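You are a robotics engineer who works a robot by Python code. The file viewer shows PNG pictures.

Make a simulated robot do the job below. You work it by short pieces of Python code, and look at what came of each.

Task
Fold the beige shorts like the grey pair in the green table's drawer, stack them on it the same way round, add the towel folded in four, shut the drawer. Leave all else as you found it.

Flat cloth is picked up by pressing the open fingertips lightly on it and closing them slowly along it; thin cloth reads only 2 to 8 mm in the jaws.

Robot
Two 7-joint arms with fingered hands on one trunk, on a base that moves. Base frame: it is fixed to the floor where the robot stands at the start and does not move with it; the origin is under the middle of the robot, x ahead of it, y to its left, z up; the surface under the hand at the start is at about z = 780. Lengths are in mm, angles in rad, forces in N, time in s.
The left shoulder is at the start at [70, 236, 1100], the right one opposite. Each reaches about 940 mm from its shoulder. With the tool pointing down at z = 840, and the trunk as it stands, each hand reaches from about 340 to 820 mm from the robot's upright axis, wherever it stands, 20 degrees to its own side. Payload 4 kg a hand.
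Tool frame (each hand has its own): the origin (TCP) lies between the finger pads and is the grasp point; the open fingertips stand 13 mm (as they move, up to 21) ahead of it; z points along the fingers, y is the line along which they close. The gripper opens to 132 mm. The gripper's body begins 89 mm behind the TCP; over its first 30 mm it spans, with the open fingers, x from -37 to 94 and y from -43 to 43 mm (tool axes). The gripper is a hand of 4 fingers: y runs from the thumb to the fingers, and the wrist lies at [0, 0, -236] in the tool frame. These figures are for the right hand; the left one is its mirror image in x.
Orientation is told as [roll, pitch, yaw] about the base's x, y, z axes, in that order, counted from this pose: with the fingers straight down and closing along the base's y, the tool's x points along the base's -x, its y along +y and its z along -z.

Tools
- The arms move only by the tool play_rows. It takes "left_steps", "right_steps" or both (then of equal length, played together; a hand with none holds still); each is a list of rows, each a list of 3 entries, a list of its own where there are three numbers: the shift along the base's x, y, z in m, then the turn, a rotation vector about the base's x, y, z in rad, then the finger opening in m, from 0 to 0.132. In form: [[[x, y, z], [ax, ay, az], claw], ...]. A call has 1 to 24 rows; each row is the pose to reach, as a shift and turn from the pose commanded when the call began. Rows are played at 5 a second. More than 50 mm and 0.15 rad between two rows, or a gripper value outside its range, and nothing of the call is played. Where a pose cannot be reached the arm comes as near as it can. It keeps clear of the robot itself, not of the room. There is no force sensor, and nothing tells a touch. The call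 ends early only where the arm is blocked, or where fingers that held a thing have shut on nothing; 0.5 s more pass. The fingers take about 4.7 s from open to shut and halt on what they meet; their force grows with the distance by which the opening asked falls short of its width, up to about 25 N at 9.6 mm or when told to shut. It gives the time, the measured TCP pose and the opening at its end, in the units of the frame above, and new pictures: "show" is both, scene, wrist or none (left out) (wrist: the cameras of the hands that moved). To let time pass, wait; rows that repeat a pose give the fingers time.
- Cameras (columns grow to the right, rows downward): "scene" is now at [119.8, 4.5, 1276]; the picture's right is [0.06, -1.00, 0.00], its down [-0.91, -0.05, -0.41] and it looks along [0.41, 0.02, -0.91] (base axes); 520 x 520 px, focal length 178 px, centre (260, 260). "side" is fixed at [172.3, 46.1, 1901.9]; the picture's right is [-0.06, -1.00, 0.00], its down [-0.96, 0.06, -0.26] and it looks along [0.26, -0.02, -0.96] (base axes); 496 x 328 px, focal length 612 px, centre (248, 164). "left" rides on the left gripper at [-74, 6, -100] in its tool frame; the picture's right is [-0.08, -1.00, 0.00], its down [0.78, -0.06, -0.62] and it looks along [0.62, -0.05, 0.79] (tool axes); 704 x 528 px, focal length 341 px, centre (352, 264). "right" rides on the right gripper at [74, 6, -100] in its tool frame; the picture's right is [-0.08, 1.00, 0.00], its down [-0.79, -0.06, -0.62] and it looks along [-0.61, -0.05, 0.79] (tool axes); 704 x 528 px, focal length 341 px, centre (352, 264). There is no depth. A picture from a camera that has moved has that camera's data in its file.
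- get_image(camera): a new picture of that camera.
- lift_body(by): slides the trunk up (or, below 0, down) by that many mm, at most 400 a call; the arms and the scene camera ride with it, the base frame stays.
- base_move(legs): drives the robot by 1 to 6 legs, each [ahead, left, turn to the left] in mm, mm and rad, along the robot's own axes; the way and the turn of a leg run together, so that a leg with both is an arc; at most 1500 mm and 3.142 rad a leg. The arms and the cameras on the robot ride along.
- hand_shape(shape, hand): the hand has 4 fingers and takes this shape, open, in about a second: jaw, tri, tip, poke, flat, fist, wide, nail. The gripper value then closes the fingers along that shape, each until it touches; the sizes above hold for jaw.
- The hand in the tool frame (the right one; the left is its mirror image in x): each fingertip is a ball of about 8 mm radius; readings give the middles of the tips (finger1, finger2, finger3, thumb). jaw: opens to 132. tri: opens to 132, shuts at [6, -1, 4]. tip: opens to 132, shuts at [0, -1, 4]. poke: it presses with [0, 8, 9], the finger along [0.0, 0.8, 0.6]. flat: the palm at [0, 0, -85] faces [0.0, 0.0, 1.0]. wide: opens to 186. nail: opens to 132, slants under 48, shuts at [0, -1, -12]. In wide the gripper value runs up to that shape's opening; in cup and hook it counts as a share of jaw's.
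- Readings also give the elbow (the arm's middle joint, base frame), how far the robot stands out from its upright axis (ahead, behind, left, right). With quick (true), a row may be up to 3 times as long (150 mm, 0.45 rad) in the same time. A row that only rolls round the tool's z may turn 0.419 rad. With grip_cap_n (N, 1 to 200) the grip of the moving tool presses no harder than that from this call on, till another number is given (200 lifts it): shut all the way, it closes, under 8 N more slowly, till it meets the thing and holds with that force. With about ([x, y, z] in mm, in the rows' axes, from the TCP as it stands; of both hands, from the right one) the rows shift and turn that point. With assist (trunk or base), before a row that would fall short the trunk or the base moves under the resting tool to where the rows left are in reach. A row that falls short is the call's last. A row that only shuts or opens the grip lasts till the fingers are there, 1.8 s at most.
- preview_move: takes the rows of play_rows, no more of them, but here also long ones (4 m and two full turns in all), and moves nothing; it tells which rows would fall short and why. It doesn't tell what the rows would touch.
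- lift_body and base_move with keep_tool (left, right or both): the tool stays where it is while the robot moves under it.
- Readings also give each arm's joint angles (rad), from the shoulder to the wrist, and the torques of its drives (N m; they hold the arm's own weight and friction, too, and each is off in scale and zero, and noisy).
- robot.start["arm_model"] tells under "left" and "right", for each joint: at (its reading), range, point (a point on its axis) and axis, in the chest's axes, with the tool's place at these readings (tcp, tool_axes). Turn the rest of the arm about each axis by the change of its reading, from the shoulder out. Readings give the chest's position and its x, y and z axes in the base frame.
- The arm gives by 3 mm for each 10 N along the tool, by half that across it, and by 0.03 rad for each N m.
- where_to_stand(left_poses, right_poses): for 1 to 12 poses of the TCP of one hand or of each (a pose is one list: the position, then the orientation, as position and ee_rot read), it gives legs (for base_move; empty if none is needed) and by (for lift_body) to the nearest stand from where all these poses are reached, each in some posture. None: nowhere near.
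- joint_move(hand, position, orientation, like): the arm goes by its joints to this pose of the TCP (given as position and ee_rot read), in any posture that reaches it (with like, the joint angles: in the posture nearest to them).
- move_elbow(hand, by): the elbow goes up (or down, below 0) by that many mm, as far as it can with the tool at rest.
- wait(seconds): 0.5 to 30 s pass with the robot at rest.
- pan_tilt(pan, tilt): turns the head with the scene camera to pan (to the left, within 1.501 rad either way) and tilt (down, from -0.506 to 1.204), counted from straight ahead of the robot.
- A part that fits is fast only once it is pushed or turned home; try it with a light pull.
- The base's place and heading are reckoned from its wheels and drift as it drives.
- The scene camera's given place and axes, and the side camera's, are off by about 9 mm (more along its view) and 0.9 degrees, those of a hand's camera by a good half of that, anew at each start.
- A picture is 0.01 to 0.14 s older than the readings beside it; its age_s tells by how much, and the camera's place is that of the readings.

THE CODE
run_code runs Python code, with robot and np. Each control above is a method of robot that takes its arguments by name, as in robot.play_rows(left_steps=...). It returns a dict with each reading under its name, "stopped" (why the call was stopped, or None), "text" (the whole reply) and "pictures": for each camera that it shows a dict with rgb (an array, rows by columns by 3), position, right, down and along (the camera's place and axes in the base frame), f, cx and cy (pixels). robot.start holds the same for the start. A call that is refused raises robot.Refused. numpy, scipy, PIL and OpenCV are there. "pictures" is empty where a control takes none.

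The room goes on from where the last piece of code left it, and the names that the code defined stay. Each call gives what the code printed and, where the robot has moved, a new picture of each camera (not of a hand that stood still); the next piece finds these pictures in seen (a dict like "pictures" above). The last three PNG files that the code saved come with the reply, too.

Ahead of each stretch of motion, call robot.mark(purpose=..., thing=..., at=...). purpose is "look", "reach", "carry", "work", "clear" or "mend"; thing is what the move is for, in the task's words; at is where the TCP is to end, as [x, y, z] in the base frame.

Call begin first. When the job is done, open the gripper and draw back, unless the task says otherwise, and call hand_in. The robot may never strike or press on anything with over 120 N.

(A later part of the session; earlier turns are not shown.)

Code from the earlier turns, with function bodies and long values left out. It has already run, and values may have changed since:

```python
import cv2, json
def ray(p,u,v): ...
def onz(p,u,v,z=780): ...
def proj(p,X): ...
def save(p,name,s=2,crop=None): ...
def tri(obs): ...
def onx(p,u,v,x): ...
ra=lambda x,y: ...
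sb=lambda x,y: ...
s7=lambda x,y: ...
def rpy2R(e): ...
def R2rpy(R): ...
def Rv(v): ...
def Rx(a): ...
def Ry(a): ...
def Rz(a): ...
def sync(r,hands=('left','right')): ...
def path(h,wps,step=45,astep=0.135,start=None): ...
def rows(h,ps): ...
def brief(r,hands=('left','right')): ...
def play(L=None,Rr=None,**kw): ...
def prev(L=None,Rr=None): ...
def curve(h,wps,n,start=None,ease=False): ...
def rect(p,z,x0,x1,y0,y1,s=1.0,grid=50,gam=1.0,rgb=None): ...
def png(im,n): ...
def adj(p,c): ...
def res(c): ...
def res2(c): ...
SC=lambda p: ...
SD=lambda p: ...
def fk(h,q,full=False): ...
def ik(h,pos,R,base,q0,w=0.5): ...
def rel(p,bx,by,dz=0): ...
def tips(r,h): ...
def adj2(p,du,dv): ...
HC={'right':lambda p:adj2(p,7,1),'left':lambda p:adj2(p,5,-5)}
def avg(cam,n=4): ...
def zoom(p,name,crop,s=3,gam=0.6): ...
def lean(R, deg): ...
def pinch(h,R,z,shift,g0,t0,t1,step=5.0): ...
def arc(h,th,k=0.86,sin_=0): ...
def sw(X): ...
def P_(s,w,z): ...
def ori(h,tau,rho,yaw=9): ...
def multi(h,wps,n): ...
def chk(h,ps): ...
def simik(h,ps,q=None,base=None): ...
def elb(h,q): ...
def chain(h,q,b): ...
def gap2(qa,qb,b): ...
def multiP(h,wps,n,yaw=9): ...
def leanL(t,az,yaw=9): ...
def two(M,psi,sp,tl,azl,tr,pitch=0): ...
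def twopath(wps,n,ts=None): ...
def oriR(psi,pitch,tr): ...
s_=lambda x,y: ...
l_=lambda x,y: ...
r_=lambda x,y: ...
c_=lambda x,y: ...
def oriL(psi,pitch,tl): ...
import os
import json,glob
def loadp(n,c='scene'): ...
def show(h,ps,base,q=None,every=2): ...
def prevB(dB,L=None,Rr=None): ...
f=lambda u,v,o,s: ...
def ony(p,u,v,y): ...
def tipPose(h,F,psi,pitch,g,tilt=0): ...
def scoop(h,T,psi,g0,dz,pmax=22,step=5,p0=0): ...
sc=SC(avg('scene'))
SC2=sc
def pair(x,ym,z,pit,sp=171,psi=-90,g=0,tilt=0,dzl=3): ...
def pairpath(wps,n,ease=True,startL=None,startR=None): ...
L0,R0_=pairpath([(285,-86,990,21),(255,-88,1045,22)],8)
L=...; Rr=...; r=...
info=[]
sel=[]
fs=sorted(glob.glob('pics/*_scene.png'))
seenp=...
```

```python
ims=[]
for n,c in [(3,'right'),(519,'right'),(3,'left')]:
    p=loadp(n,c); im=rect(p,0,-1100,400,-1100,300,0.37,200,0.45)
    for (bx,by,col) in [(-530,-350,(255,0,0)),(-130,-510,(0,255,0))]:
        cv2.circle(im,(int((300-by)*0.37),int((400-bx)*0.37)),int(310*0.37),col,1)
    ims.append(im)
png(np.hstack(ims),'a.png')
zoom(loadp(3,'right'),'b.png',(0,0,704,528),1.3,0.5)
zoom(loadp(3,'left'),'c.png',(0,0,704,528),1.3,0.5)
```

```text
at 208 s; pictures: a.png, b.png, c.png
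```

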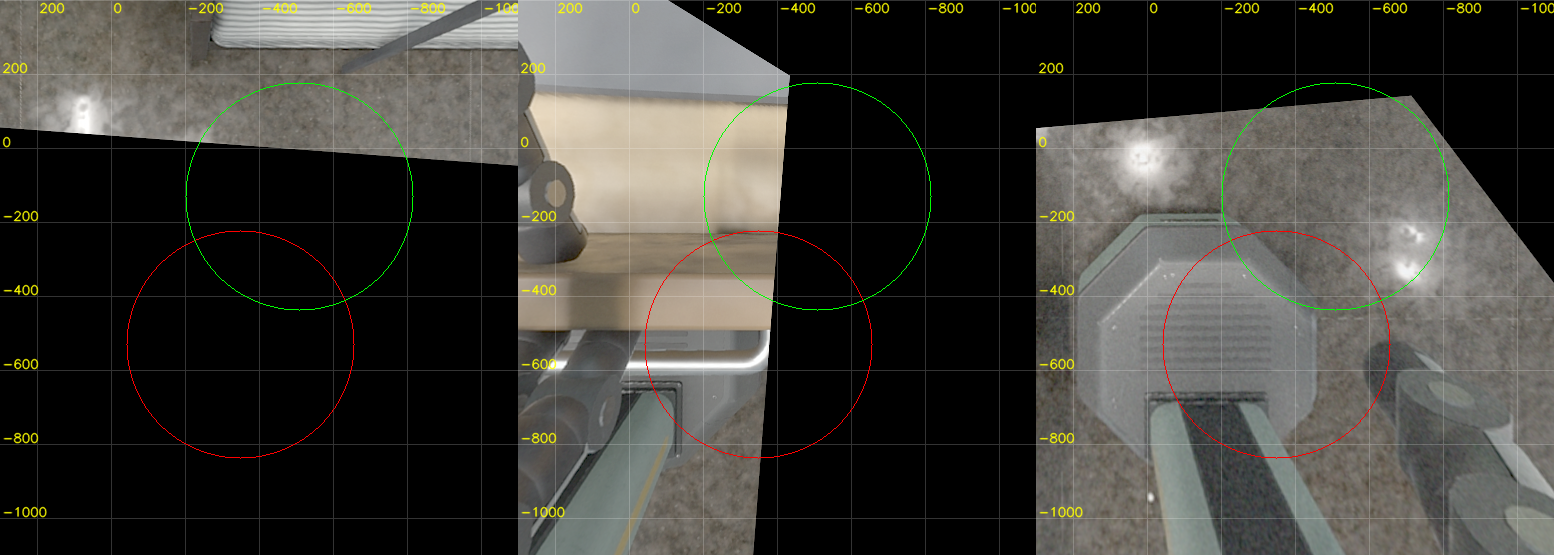

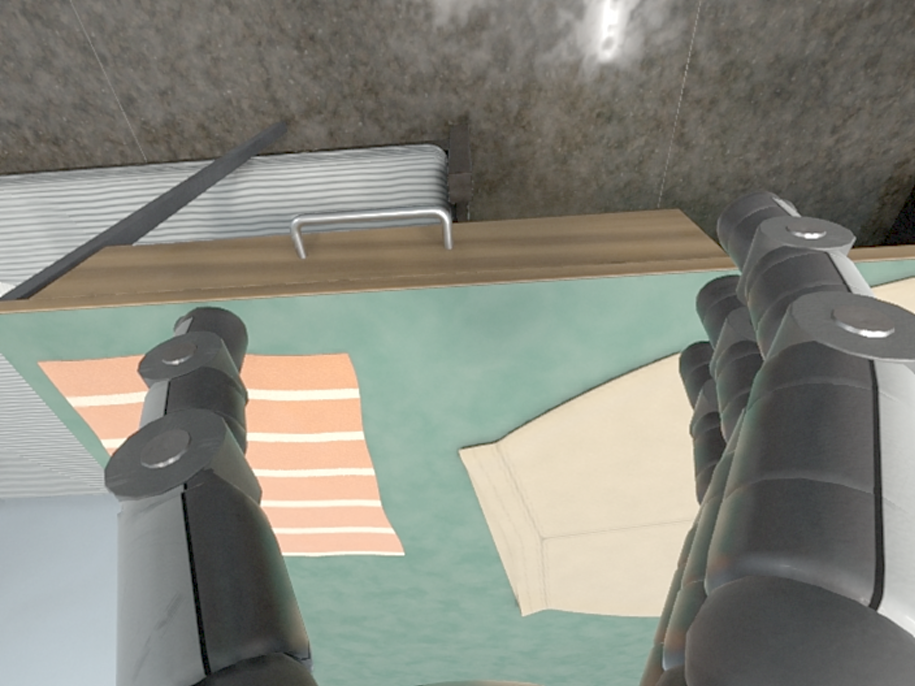

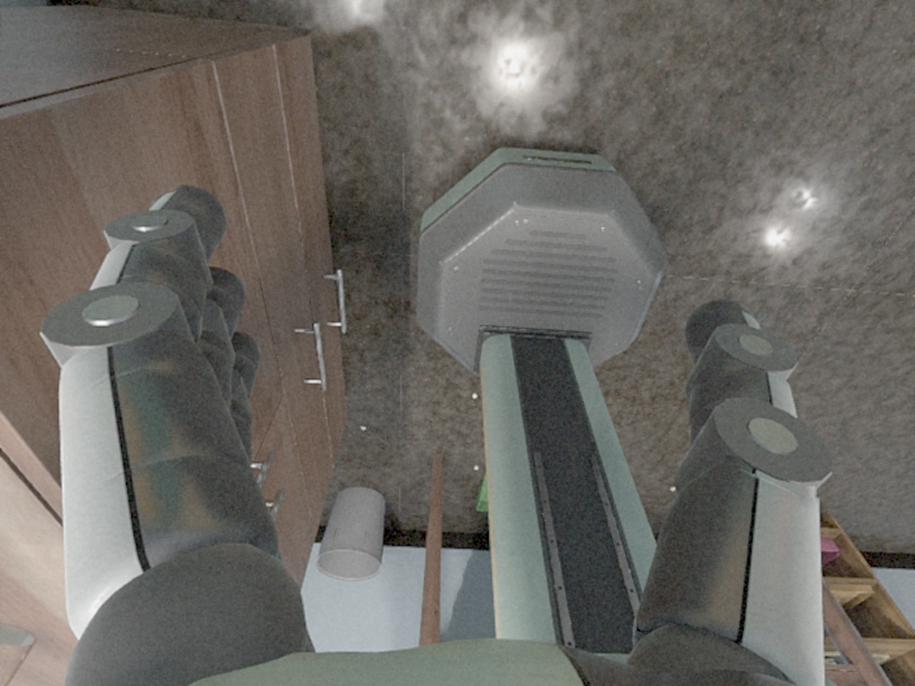

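```python
robot.mark(purpose='carry',thing='beige shorts',at=[-42,-423,705])
L0,R0_=pairpath([dict(x=293,ym=-87,z=990,pit=22,psi=-87),dict(x=288,ym=-88,z=1048,pit=24,psi=-90)],8)
r=prev(L0,R0_)
if 'every row' in r['text']:
    r=play(L0,R0_)
    if not r['stopped'] and min(r['left_finger_gap'],r['right_finger_gap'])>2:
        r=robot.base_move(legs=[[-112,-250,0]]); sync(r); brief(r)
sc=SC(avg('scene')); zoom(sc,'a.png',(170,80,370,330),4,0.7)
```

```text
every row is in reach
left fingertips at the last pose, as now bent (base frame): [[280.0, 21.0, 1045.0], [277.0, -2.0, 1041.0], [280.0, -25.0, 1043.0], [297.0, -2.0, 1054.0]]
right fingertips at the last pose, as now bent (base frame): [[281.0, -197.0, 1040.0], [277.0, -174.0, 1037.0], [279.0, -151.0, 1038.0], [295.0, -174.0, 1050.0]]
t 209.6 stopped None base [-415.3, -101.2, 0.0] chest z 1150.3
  left [287.7, -1.3, 1050.6] [-0.421, 0.0, 1.571] gap 11.4 q [2.178, 0.258, -2.021, 1.319, -1.22, 0.269, -0.501] elbow [-57.0, 193.0, 1335.2] tq [22.71, 0.03, 5.66, -5.05, 0.25, -0.76, -0.2]
  right [288.3, -172.3, 1047.0] [-0.419, -0.002, 1.573] gap 9.6 q [2.145, 0.182, -1.981, 1.255, -1.248, 0.26, -0.485] elbow [-48.0, -373.9, 1328.0] tq [23.73, 2.36, 5.21, -3.89, 0.03, -0.68, -0.09]
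t 212.0 stopped None base [-524.8, -353.1, 0.002] chest z 1150.0
  left [175.6, -248.1, 1051.5] [-0.422, 0.0, 1.574] gap 11.4 q [2.18, 0.257, -2.021, 1.319, -1.22, 0.269, -0.501] elbow [-169.0, -54.1, 1334.9] tq [22.46, 0.56, 5.4, -5.12, 0.06, -0.71, -0.22]
  right [176.7, -419.3, 1047.7] [-0.421, -0.002, 1.576] gap 9.6 q [2.147, 0.183, -1.981, 1.258, -1.248, 0.258, -0.485] elbow [-158.9, -622.0, 1329.1] tq [23.37, 1.86, 5.15, -3.89, 0.07, -0.69, -0.1]
at 212 s; pictures: scene, right, left, side, a.png
```

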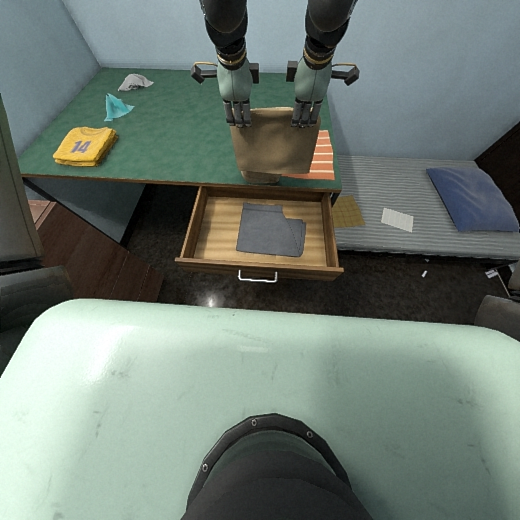

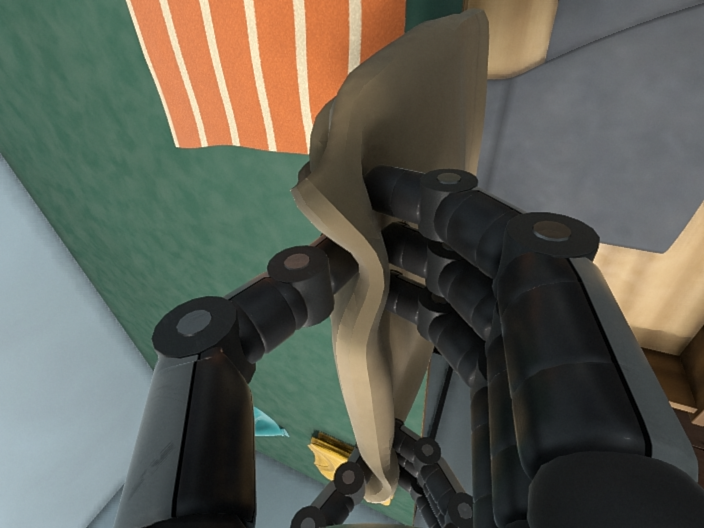

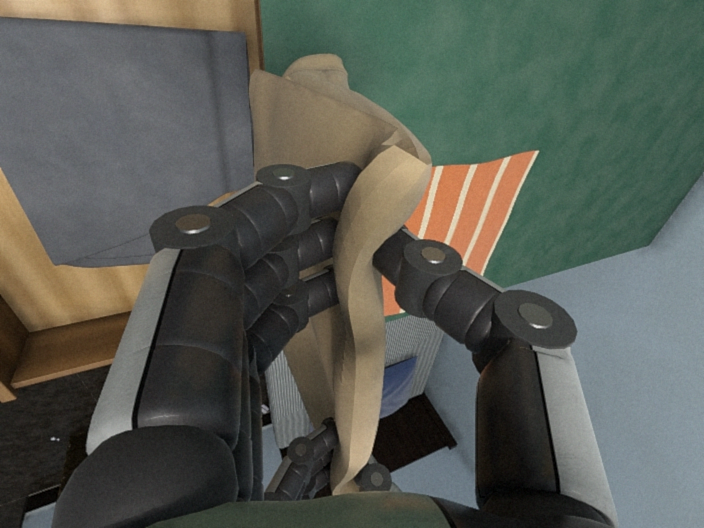

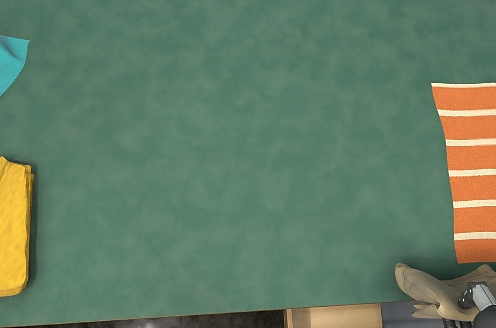

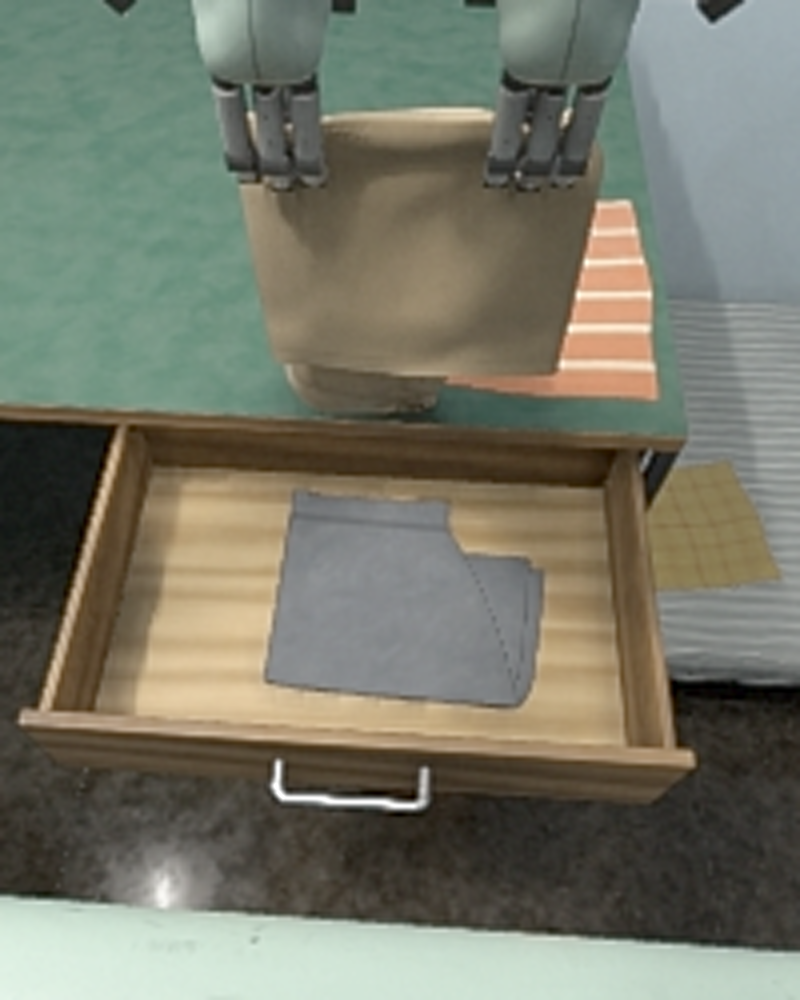

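```python
pl=HC['left'](avg('left')); pr=HC['right'](avg('right')); sd=SD(avg('side'))
zoom(SC2,'a.png',(280,205,380,305),8,0.6)
zoom(sc,'b.png',(220,165,320,265),8,0.6)
zoom(pl,'c.png',(0,0,460,300),2.5,0.6)
```

```text
at 214 s; pictures: a.png, b.png, c.png
```

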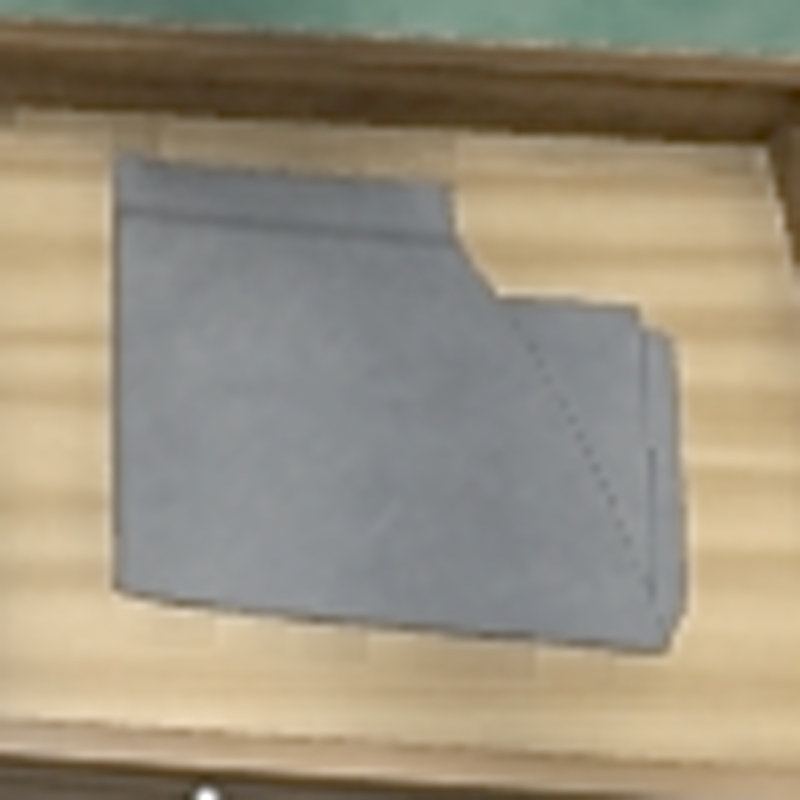

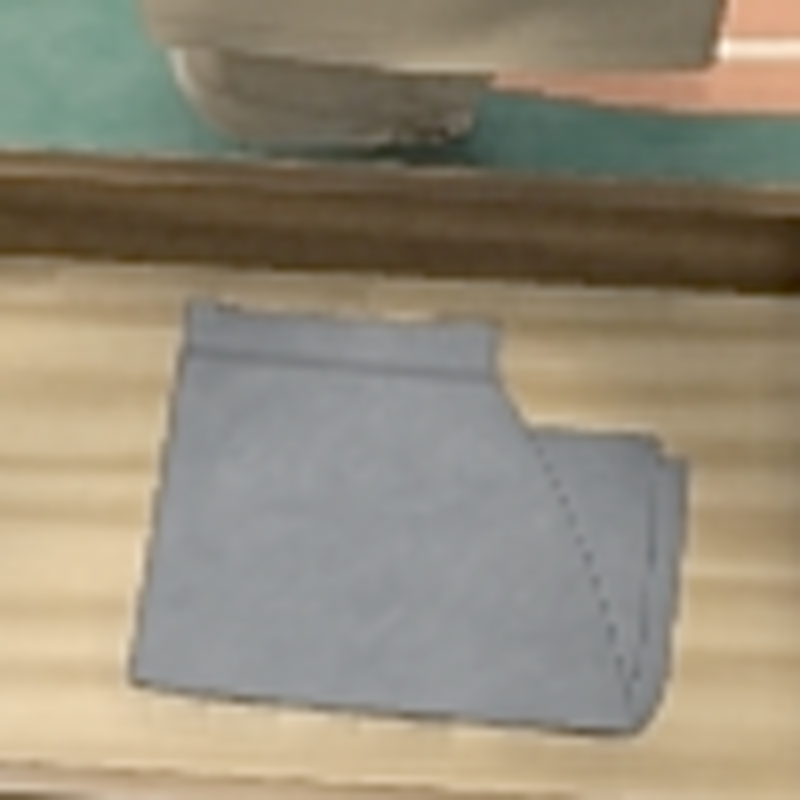

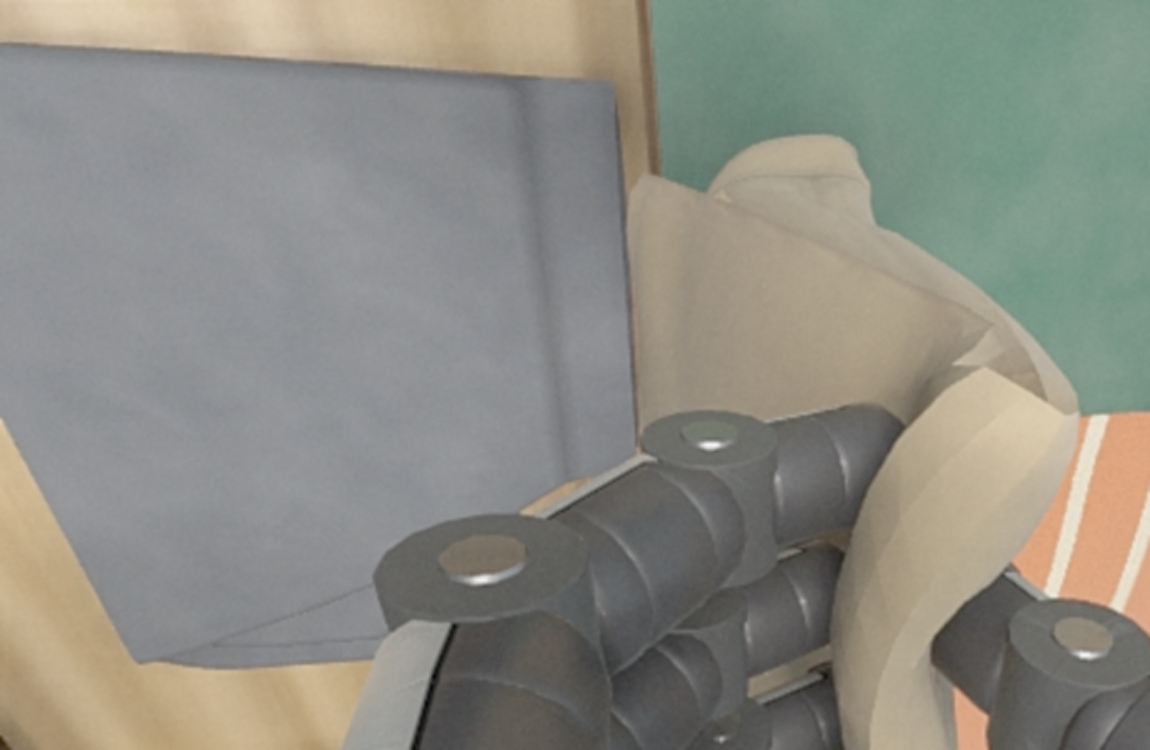

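```python
A=lambda u,v:(SC2,*f(u,v,(280,205),8)); Bq=lambda u,v:(sc,*f(u,v,(220,165),8)); C=lambda u,v:(pl,*f(u,v,(0,0),2.5))
for nm,o in [('near left',[A(116,588),Bq(131,684)]),('near right',[A(664,653),Bq(638,736)]),('near right +L',[Bq(638,736),C(138,662)]),('far left',[A(115,153),Bq(187,299)]),('far left+L',[Bq(187,299),C(614,84)]),('band left',[A(118,210),Bq(181,355)]),('band left+L',[Bq(181,355),C(515,80)]),('band right',[A(455,242),Bq(497,381)]),('band right+L',[Bq(497,381),C(568,480)]),('hem corner',[A(638,308),Bq(660,437)]),
  ('beige hem left',[Bq(150,42),C(648,175)]),('beige band left',[Bq(175,70),C(840,140)])]:
    X,e=tri(o); print(nm,X.round(1),e)
print('right hem corner', tri([Bq(718,65),(pr,484,11)]))
print(onz(sc,*f(300,145,(220,165),8),810),onz(sc,*f(470,130,(220,165),8),810))
png(rect(sd,1040,130,300,-400,-180,4,25),'a.png')
```

```text
near left [ -58.7 -215.   657.6] [array([-0.3,  0.5]), array([ 0.3, -0.5])]
near right [ -68.2 -485.3  655.1] [array([-0.,  0.]), array([ 0., -0.])]
near right +L [ -71.1 -486.   663.9] [array([ 0.6, -0.3]), array([-1.7, -1.7])]
far left [ 199.7 -214.   667.3] [array([-0.1,  0.3]), array([ 0.1, -0.2])]
far left+L [ 204.3 -216.7  662.8] [array([ 0.8, -0.3]), array([-1.9, -4.3])]
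band left [ 161.3 -215.4  664.2] [array([-0.3,  0.6]), array([ 0.2, -0.6])]
band left+L [ 162.5 -217.6  660.4] [array([ 0.8, -0.2]), array([-2. , -4.1])]
band right [ 159.5 -403.9  660.2] [array([-0.2,  0.3]), array([ 0.1, -0.3])]
band right+L [ 155.3 -406.7  667.3] [array([ 0.9, -0.6]), array([-2.1, -2.9])]
hem corner [ 125.3 -499.5  660.5] [array([-0.1,  0.2]), array([ 0.1, -0.2])]
beige hem left [ 178.7 -218.3  861.9] [array([ 1. , -0.5]), array([-3.1, -6.5])]
beige band left [ 267.2 -215.9  777.3] [array([ 1.9, -1. ]), array([ -4.3, -10.2])]
right hem corner (array([ 168.6, -479.5,  874. ]), [array([-0.1, -0. ]), array([ 0.3, -0.8])])
[ 172.7 -286.   810. ] [ 190.7 -371.3  810. ]
at 214 s; pictures: a.png
```

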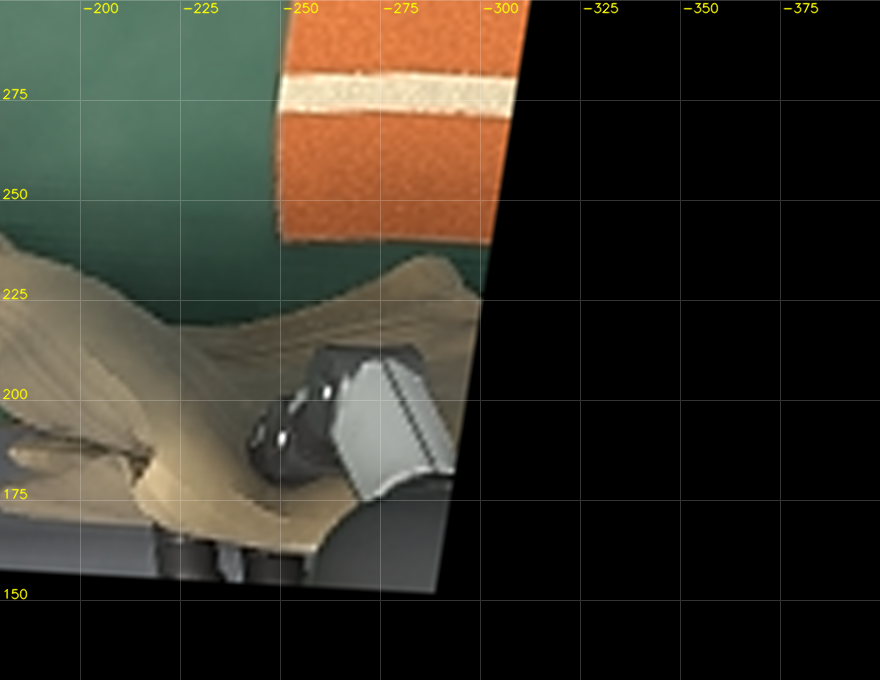

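```python
print(onz(sd,399,264,800),onz(sd,487,265,800),onz(sd,450,280,800))
robot.mark(purpose='carry',thing='beige shorts',at=[-42,-420,695])
L,Rr=pairpath([(134,-333,1030,20),(124,-333,990,18),(134,-333,935,22)],9)
r=prev(L,Rr)
if 'every row' in r['text']: r=play(L,Rr)
sc=SC(avg('scene')); zoom(sc,'a.png',(200,130,340,290),6,0.6)
pl=HC['left'](avg('left')); zoom(pl,'c.png',(0,0,460,300),2.5,0.6)
sd=SD(avg('side')); zoom(sd,'b.png',(360,250,496,328),6,0.7)
```

```text
[ 264.  -229.4  800. ] [ 253.7 -384.5  800. ] [ 231.3 -315.5  800. ]
every row is in reach
left fingertips at the last pose, as now bent (base frame): [[127.0, -224.0, 932.0], [123.0, -247.0, 928.0], [126.0, -270.0, 930.0], [144.0, -247.0, 941.0]]
right fingertips at the last pose, as now bent (base frame): [[127.0, -441.0, 928.0], [123.0, -418.0, 925.0], [125.0, -395.0, 926.0], [141.0, -418.0, 937.0]]
t 217.1 stopped None base [-524.8, -353.1, 0.002] chest z 1150.3
  left [134.4, -246.7, 937.0] [-0.38, 0.001, 1.574] gap 11.1 q [2.028, 0.349, -2.018, 1.569, -1.148, 0.07, -0.353] elbow [-152.2, -23.1, 1287.2] tq [22.95, -0.54, 6.93, -3.16, -0.2, -0.7, -0.15]
  right [134.7, -417.8, 935.0] [-0.382, 0.002, 1.573] gap 9.6 q [2.033, 0.257, -2.03, 1.529, -1.134, 0.089, -0.293] elbow [-142.9, -647.0, 1291.1] tq [23.73, 2.49, 6.29, -3.29, -0.33, -0.63, -0.08]
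at 219 s; pictures: scene, right, left, side, a.png, c.png, b.png
```

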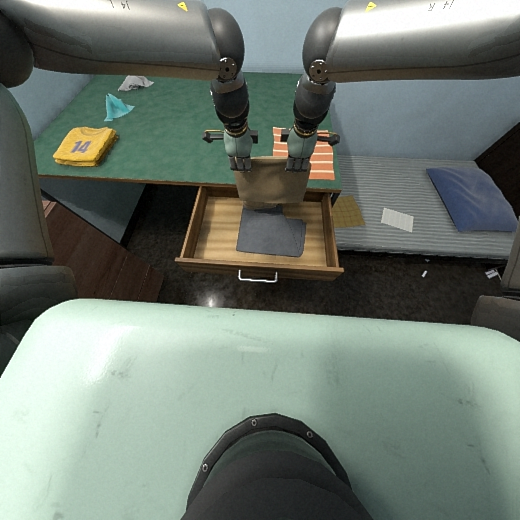

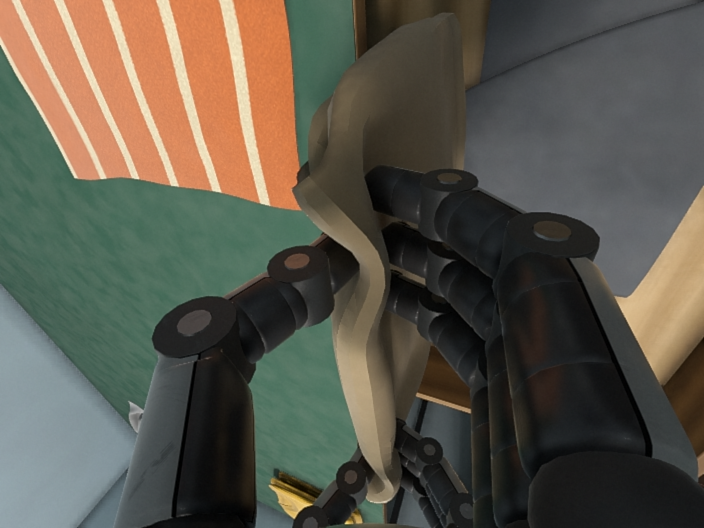

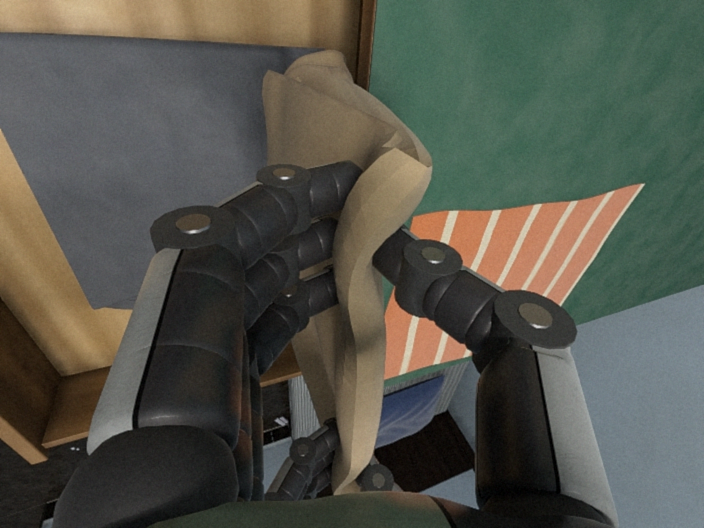

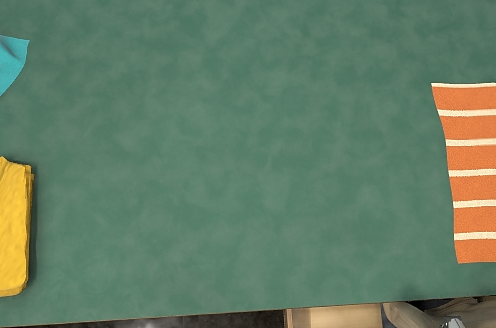

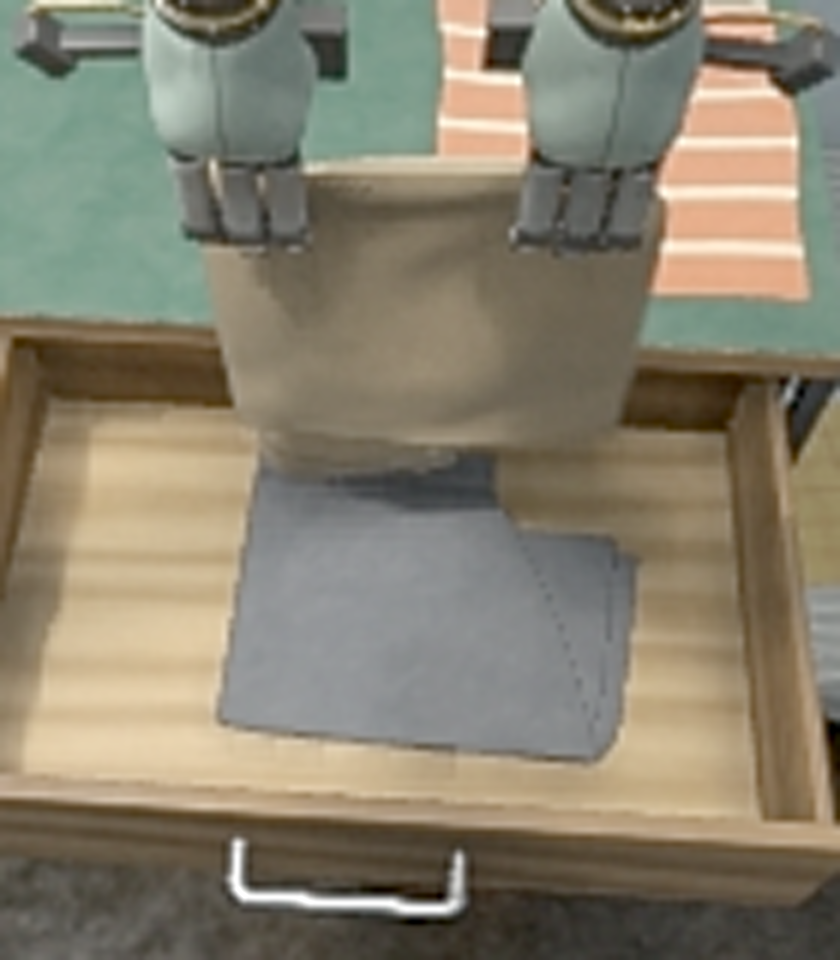

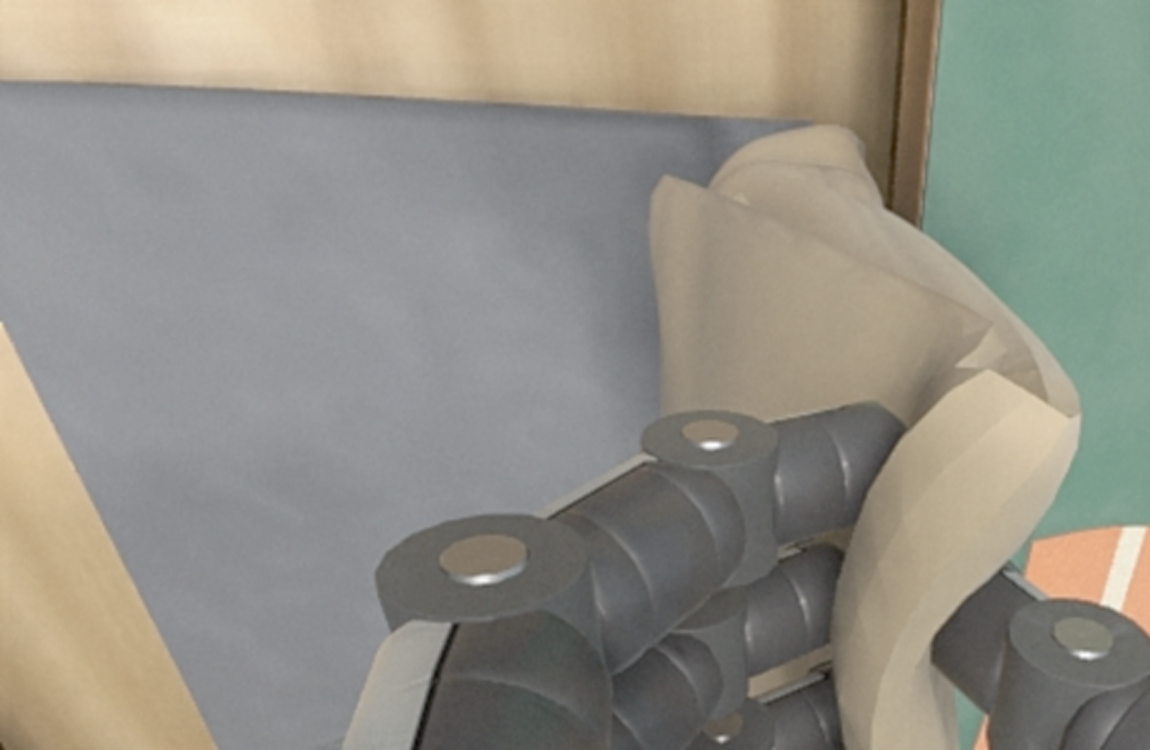

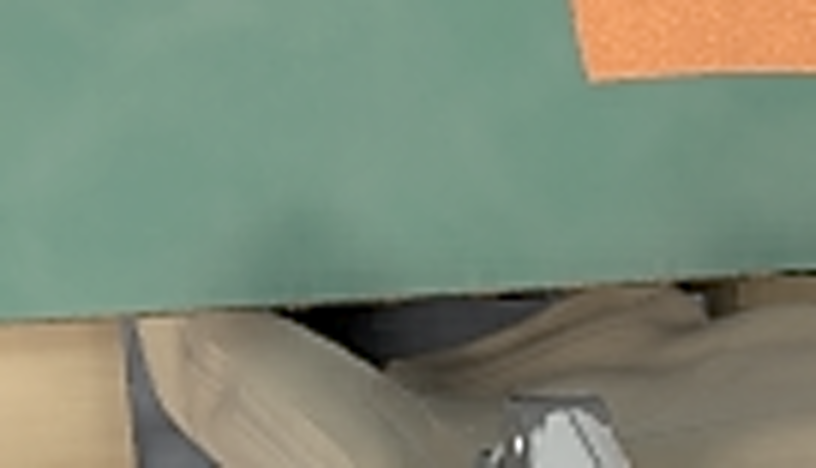

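```python
L,Rr=pairpath([(156,-334,918,22),(144,-334,885,18),(124,-334,852,16)],8)
r=prev(L,Rr)
if 'every row' in r['text']: r=play(L,Rr)
sc=SC(avg('scene')); zoom(sc,'a.png',(200,130,340,290),6,0.6)
pl=HC['left'](avg('left')); zoom(pl,'c.png',(100,0,560,300),2.5,0.6)
pr=HC['right'](avg('right')); zoom(pr,'b.png',(150,0,610,300),2.5,0.6)
```

```text
every row is in reach
left fingertips at the last pose, as now bent (base frame): [[116.0, -225.0, 849.0], [112.0, -248.0, 846.0], [116.0, -271.0, 848.0], [134.0, -248.0, 857.0]]
right fingertips at the last pose, as now bent (base frame): [[116.0, -442.0, 846.0], [112.0, -419.0, 843.0], [114.0, -396.0, 844.0], [131.0, -419.0, 853.0]]
t 221.3 stopped None base [-524.8, -353.1, 0.002] chest z 1149.7
  left [124.7, -247.9, 854.6] [-0.281, 0.0, 1.574] gap 11.1 q [1.901, 0.311, -2.073, 1.503, -1.084, 0.073, -0.372] elbow [-132.8, -35.0, 1244.9] tq [23.12, -0.46, 6.75, -2.68, -0.24, -0.56, -0.17]
  right [124.5, -419.1, 852.4] [-0.281, 0.002, 1.571] gap 9.6 q [1.888, 0.23, -2.065, 1.457, -1.091, 0.082, -0.328] elbow [-125.1, -638.9, 1243.0] tq [24.6, 2.02, 6.35, -2.0, -0.38, -0.56, -0.04]
at 222 s; pictures: scene, right, left, side, a.png, c.png, b.png
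```

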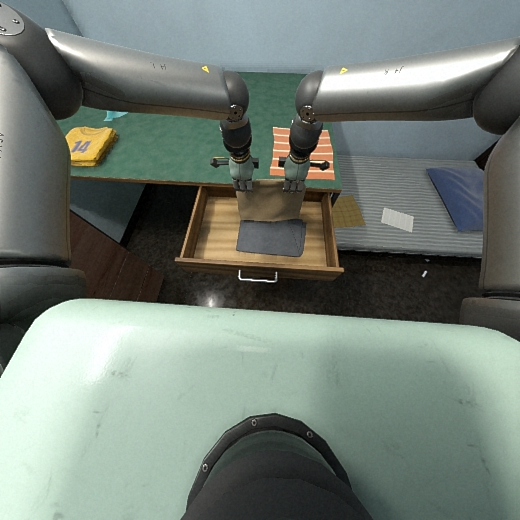

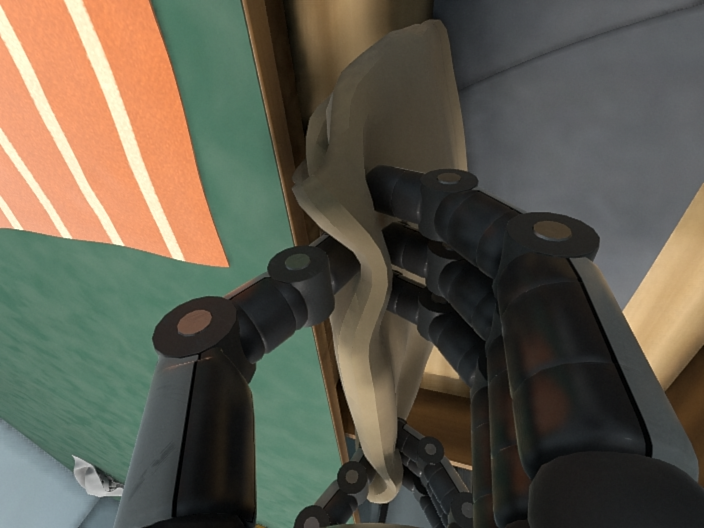

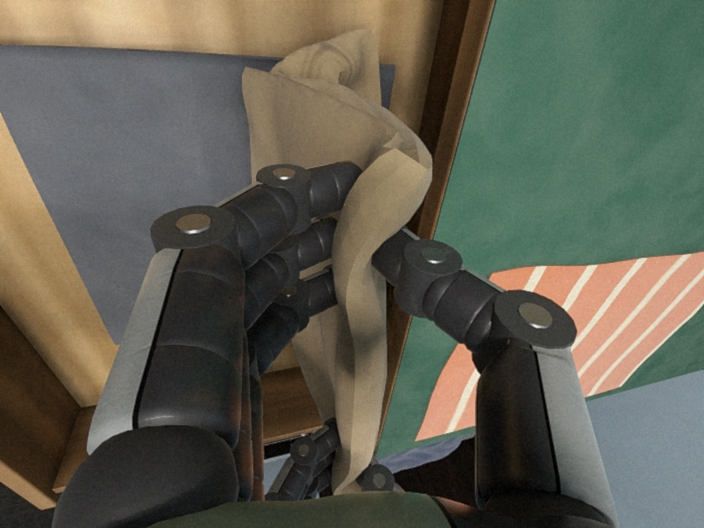

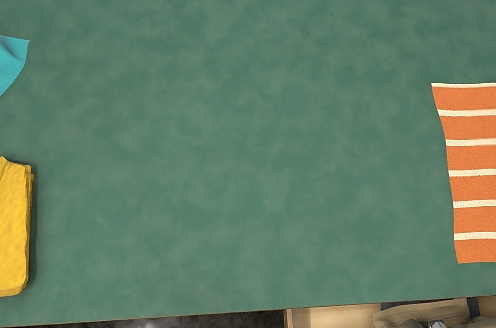

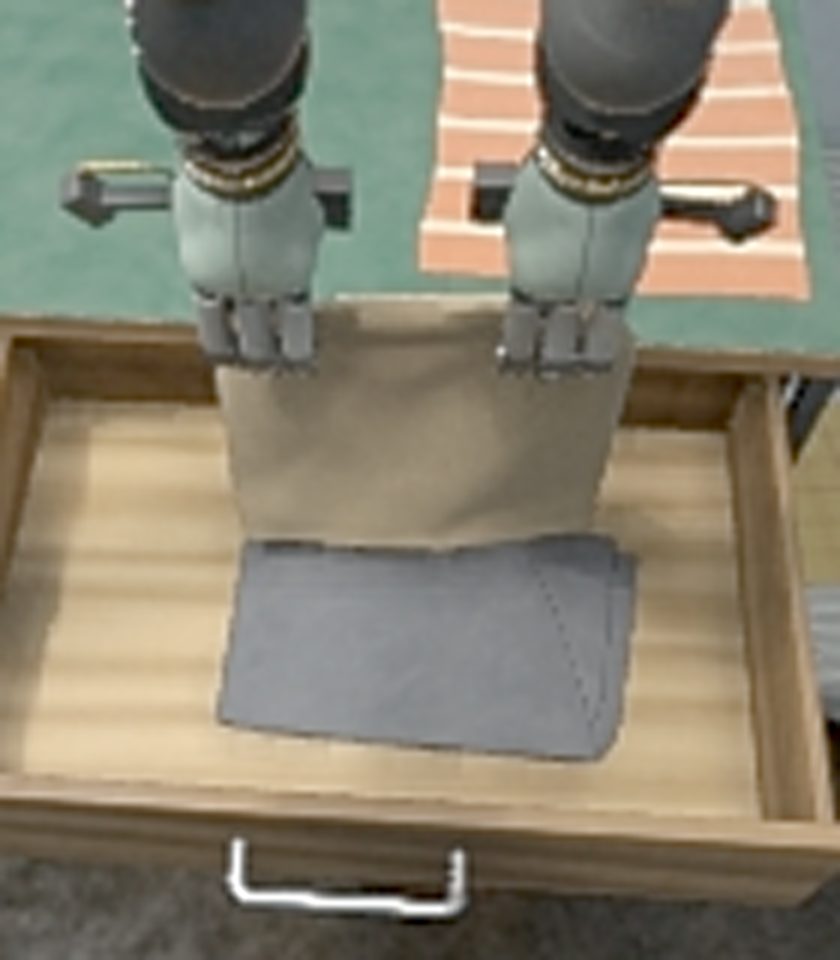

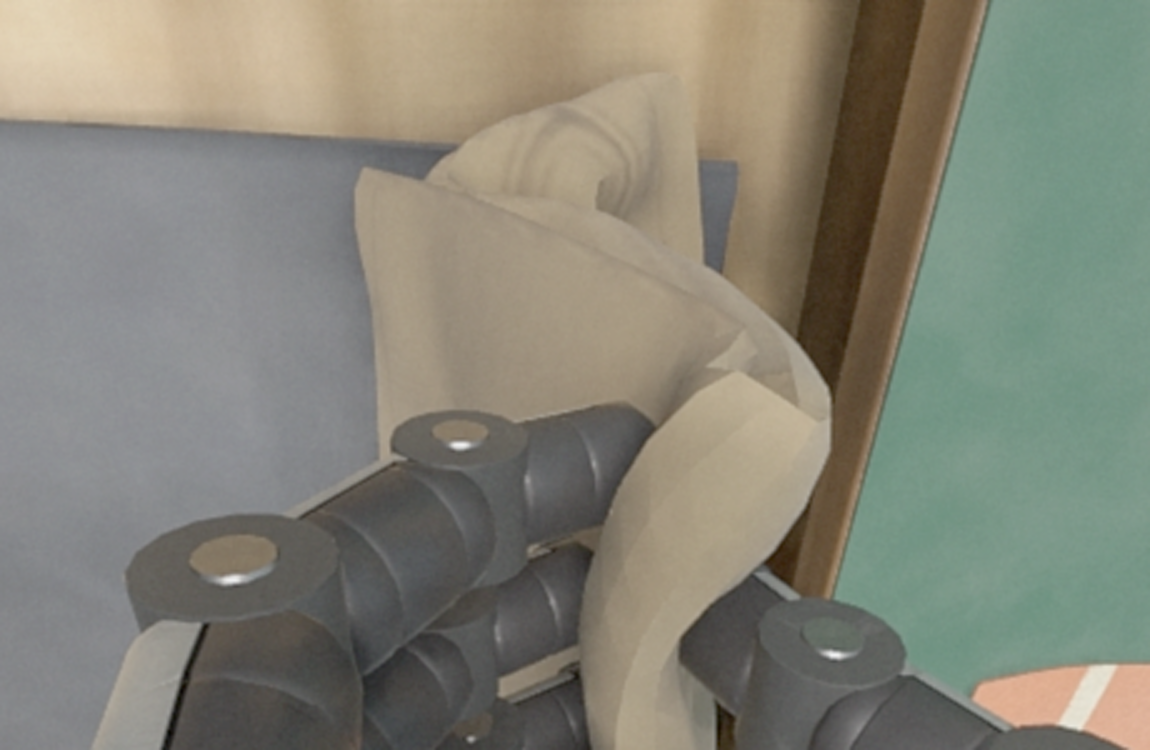

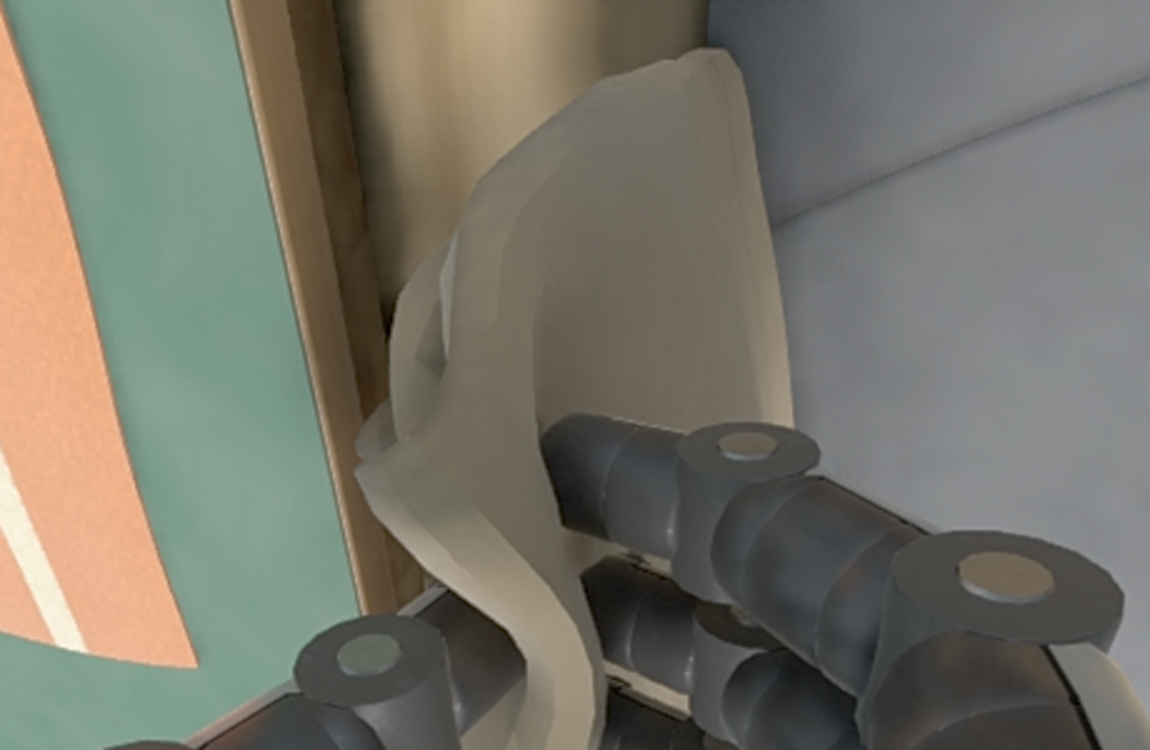

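```python
L,Rr=pairpath([(70,-336,806,22),(5,-338,748,29),(-56,-339,696,35)],12)
r=prev(L,Rr)
if 'every row' in r['text']: r=play(L,Rr)
sc=SC(avg('scene')); zoom(sc,'a.png',(200,150,340,300),6,0.6)
pl=HC['left'](avg('left')); pr=HC['right'](avg('right'))
```

```text
every row is in reach
left fingertips at the last pose, as now bent (base frame): [[-61.0, -230.0, 691.0], [-64.0, -253.0, 687.0], [-62.0, -276.0, 690.0], [-47.0, -253.0, 704.0]]
right fingertips at the last pose, as now bent (base frame): [[-62.0, -447.0, 687.0], [-64.0, -424.0, 684.0], [-63.0, -401.0, 685.0], [-49.0, -424.0, 699.0]]
t 224.9 stopped None base [-524.8, -353.1, 0.002] chest z 1144.1
  left [-55.9, -252.3, 698.6] [-0.611, 0.0, 1.572] gap 10.8 q [1.566, 0.293, -2.227, 2.108, -1.129, -0.927, 0.232] elbow [-119.0, -38.9, 1124.1] tq [18.0, -0.55, 4.86, 2.7, -0.68, -0.27, -0.14]
  right [-55.6, -424.2, 696.6] [-0.611, -0.004, 1.569] gap 9.3 q [1.566, 0.197, -2.222, 2.066, -1.175, -0.892, 0.33] elbow [-111.1, -629.1, 1123.0] tq [18.67, 0.87, 4.96, 2.04, -0.81, -0.62, -0.08]
at 225 s; pictures: scene, right, left, side, a.png
```

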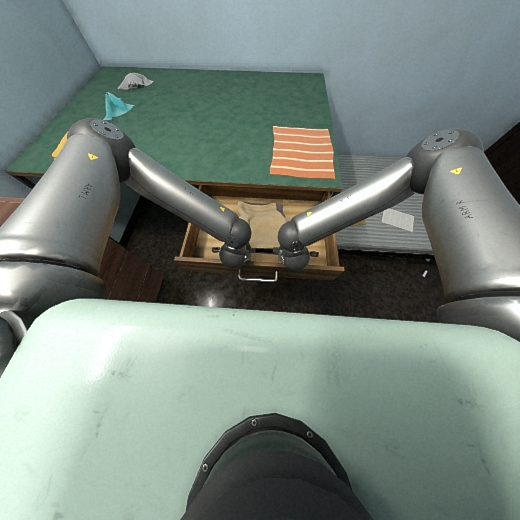

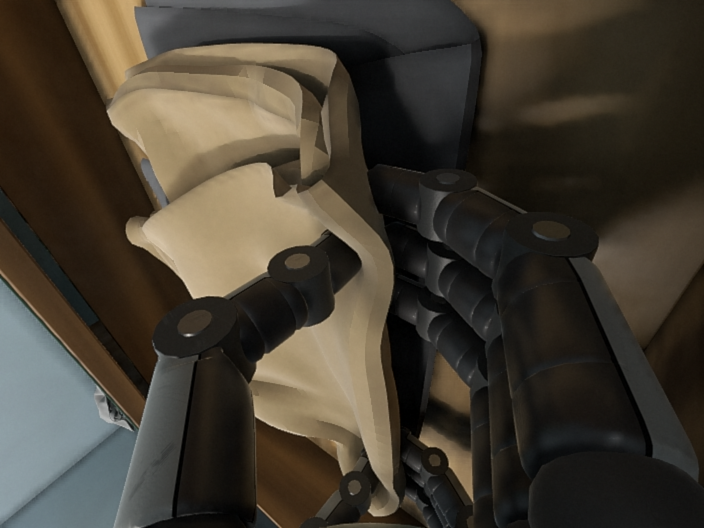

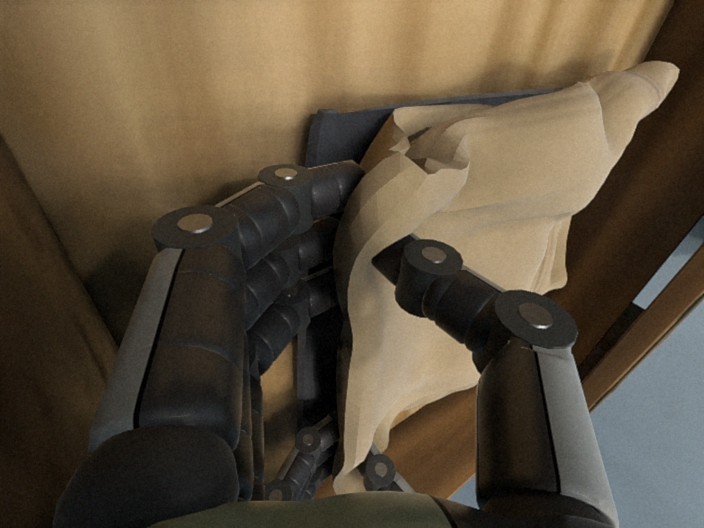

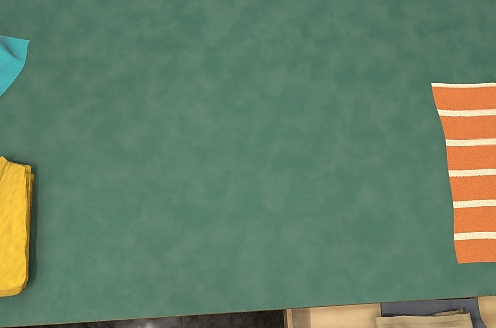

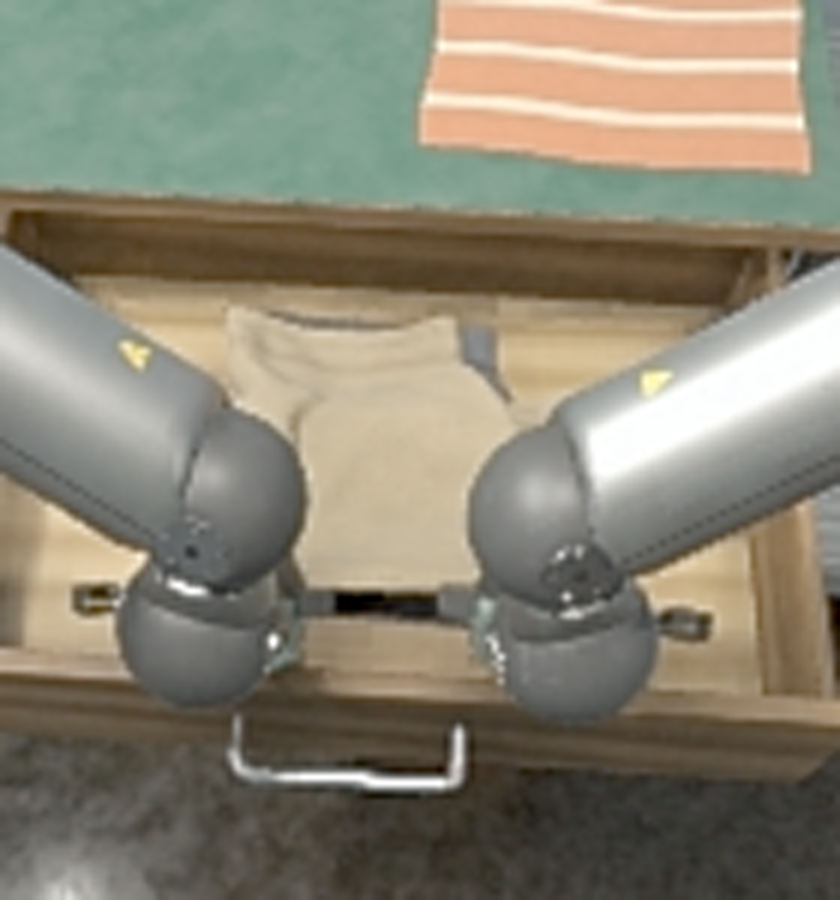

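```python
robot.mark(purpose='clear',thing='beige shorts',at=[100,-530,890])
a=pair(-57,-339,703,22,g=42)
L=path('left',[(a[0][0],a[0][1],42,7)]); Rr=path('right',[(a[1][0],a[1][1],42,7)])
L2,R2=pairpath([dict(x=-74,ym=-339,z=721,pit=2,g=44),dict(x=-72,ym=-341,z=775,pit=-2,g=46,sp=176),dict(x=0,ym=-385,z=860,pit=0,g=50,sp=195),dict(x=100,ym=-428,z=890,pit=0,g=56,sp=205)],15,startL=L[-1],startR=Rr[-1])
L+=L2;Rr+=R2
chk('left',L);chk('right',Rr)
r=prev(L,Rr)
if 'every row' in r['text']: r=play(L,Rr)
sc=SC(avg('scene')); png(rect(sc,680,-170,260,-620,-100,1.8,50,0.6),'a.png')
```

```text
left 22 max step 37.7 0.09
right 22 max step 38.7 0.088
every row is in reach
left fingertips at the last pose, as now bent (base frame): [[92.0, -302.0, 890.0], [86.0, -325.0, 888.0], [91.0, -348.0, 889.0], [110.0, -325.0, 892.0]]
right fingertips at the last pose, as now bent (base frame): [[90.0, -553.0, 886.0], [86.0, -530.0, 885.0], [89.0, -507.0, 885.0], [107.0, -530.0, 889.0]]
t 230.3 stopped None base [-524.8, -353.1, 0.002] chest z 1143.4
  left [100.5, -325.9, 893.1] [0.002, 0.0, 1.574] gap 54.6 q [1.955, 0.0, -2.126, 1.121, -1.23, 0.579, -0.457] elbow [-129.9, -142.0, 1258.0] tq [23.85, 1.66, 5.4, -3.56, 0.06, -0.13, -0.14]
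  right [101.0, -530.1, 890.2] [0.002, 0.0, 1.573] gap 55.2 q [1.969, 0.37, -2.107, 1.328, -1.285, 0.447, -0.646] elbow [-142.0, -687.0, 1258.0] tq [23.69, -0.91, 6.22, -2.26, -0.1, -0.09, -0.03]
at 230 s; pictures: scene, right, left, side, a.png
```

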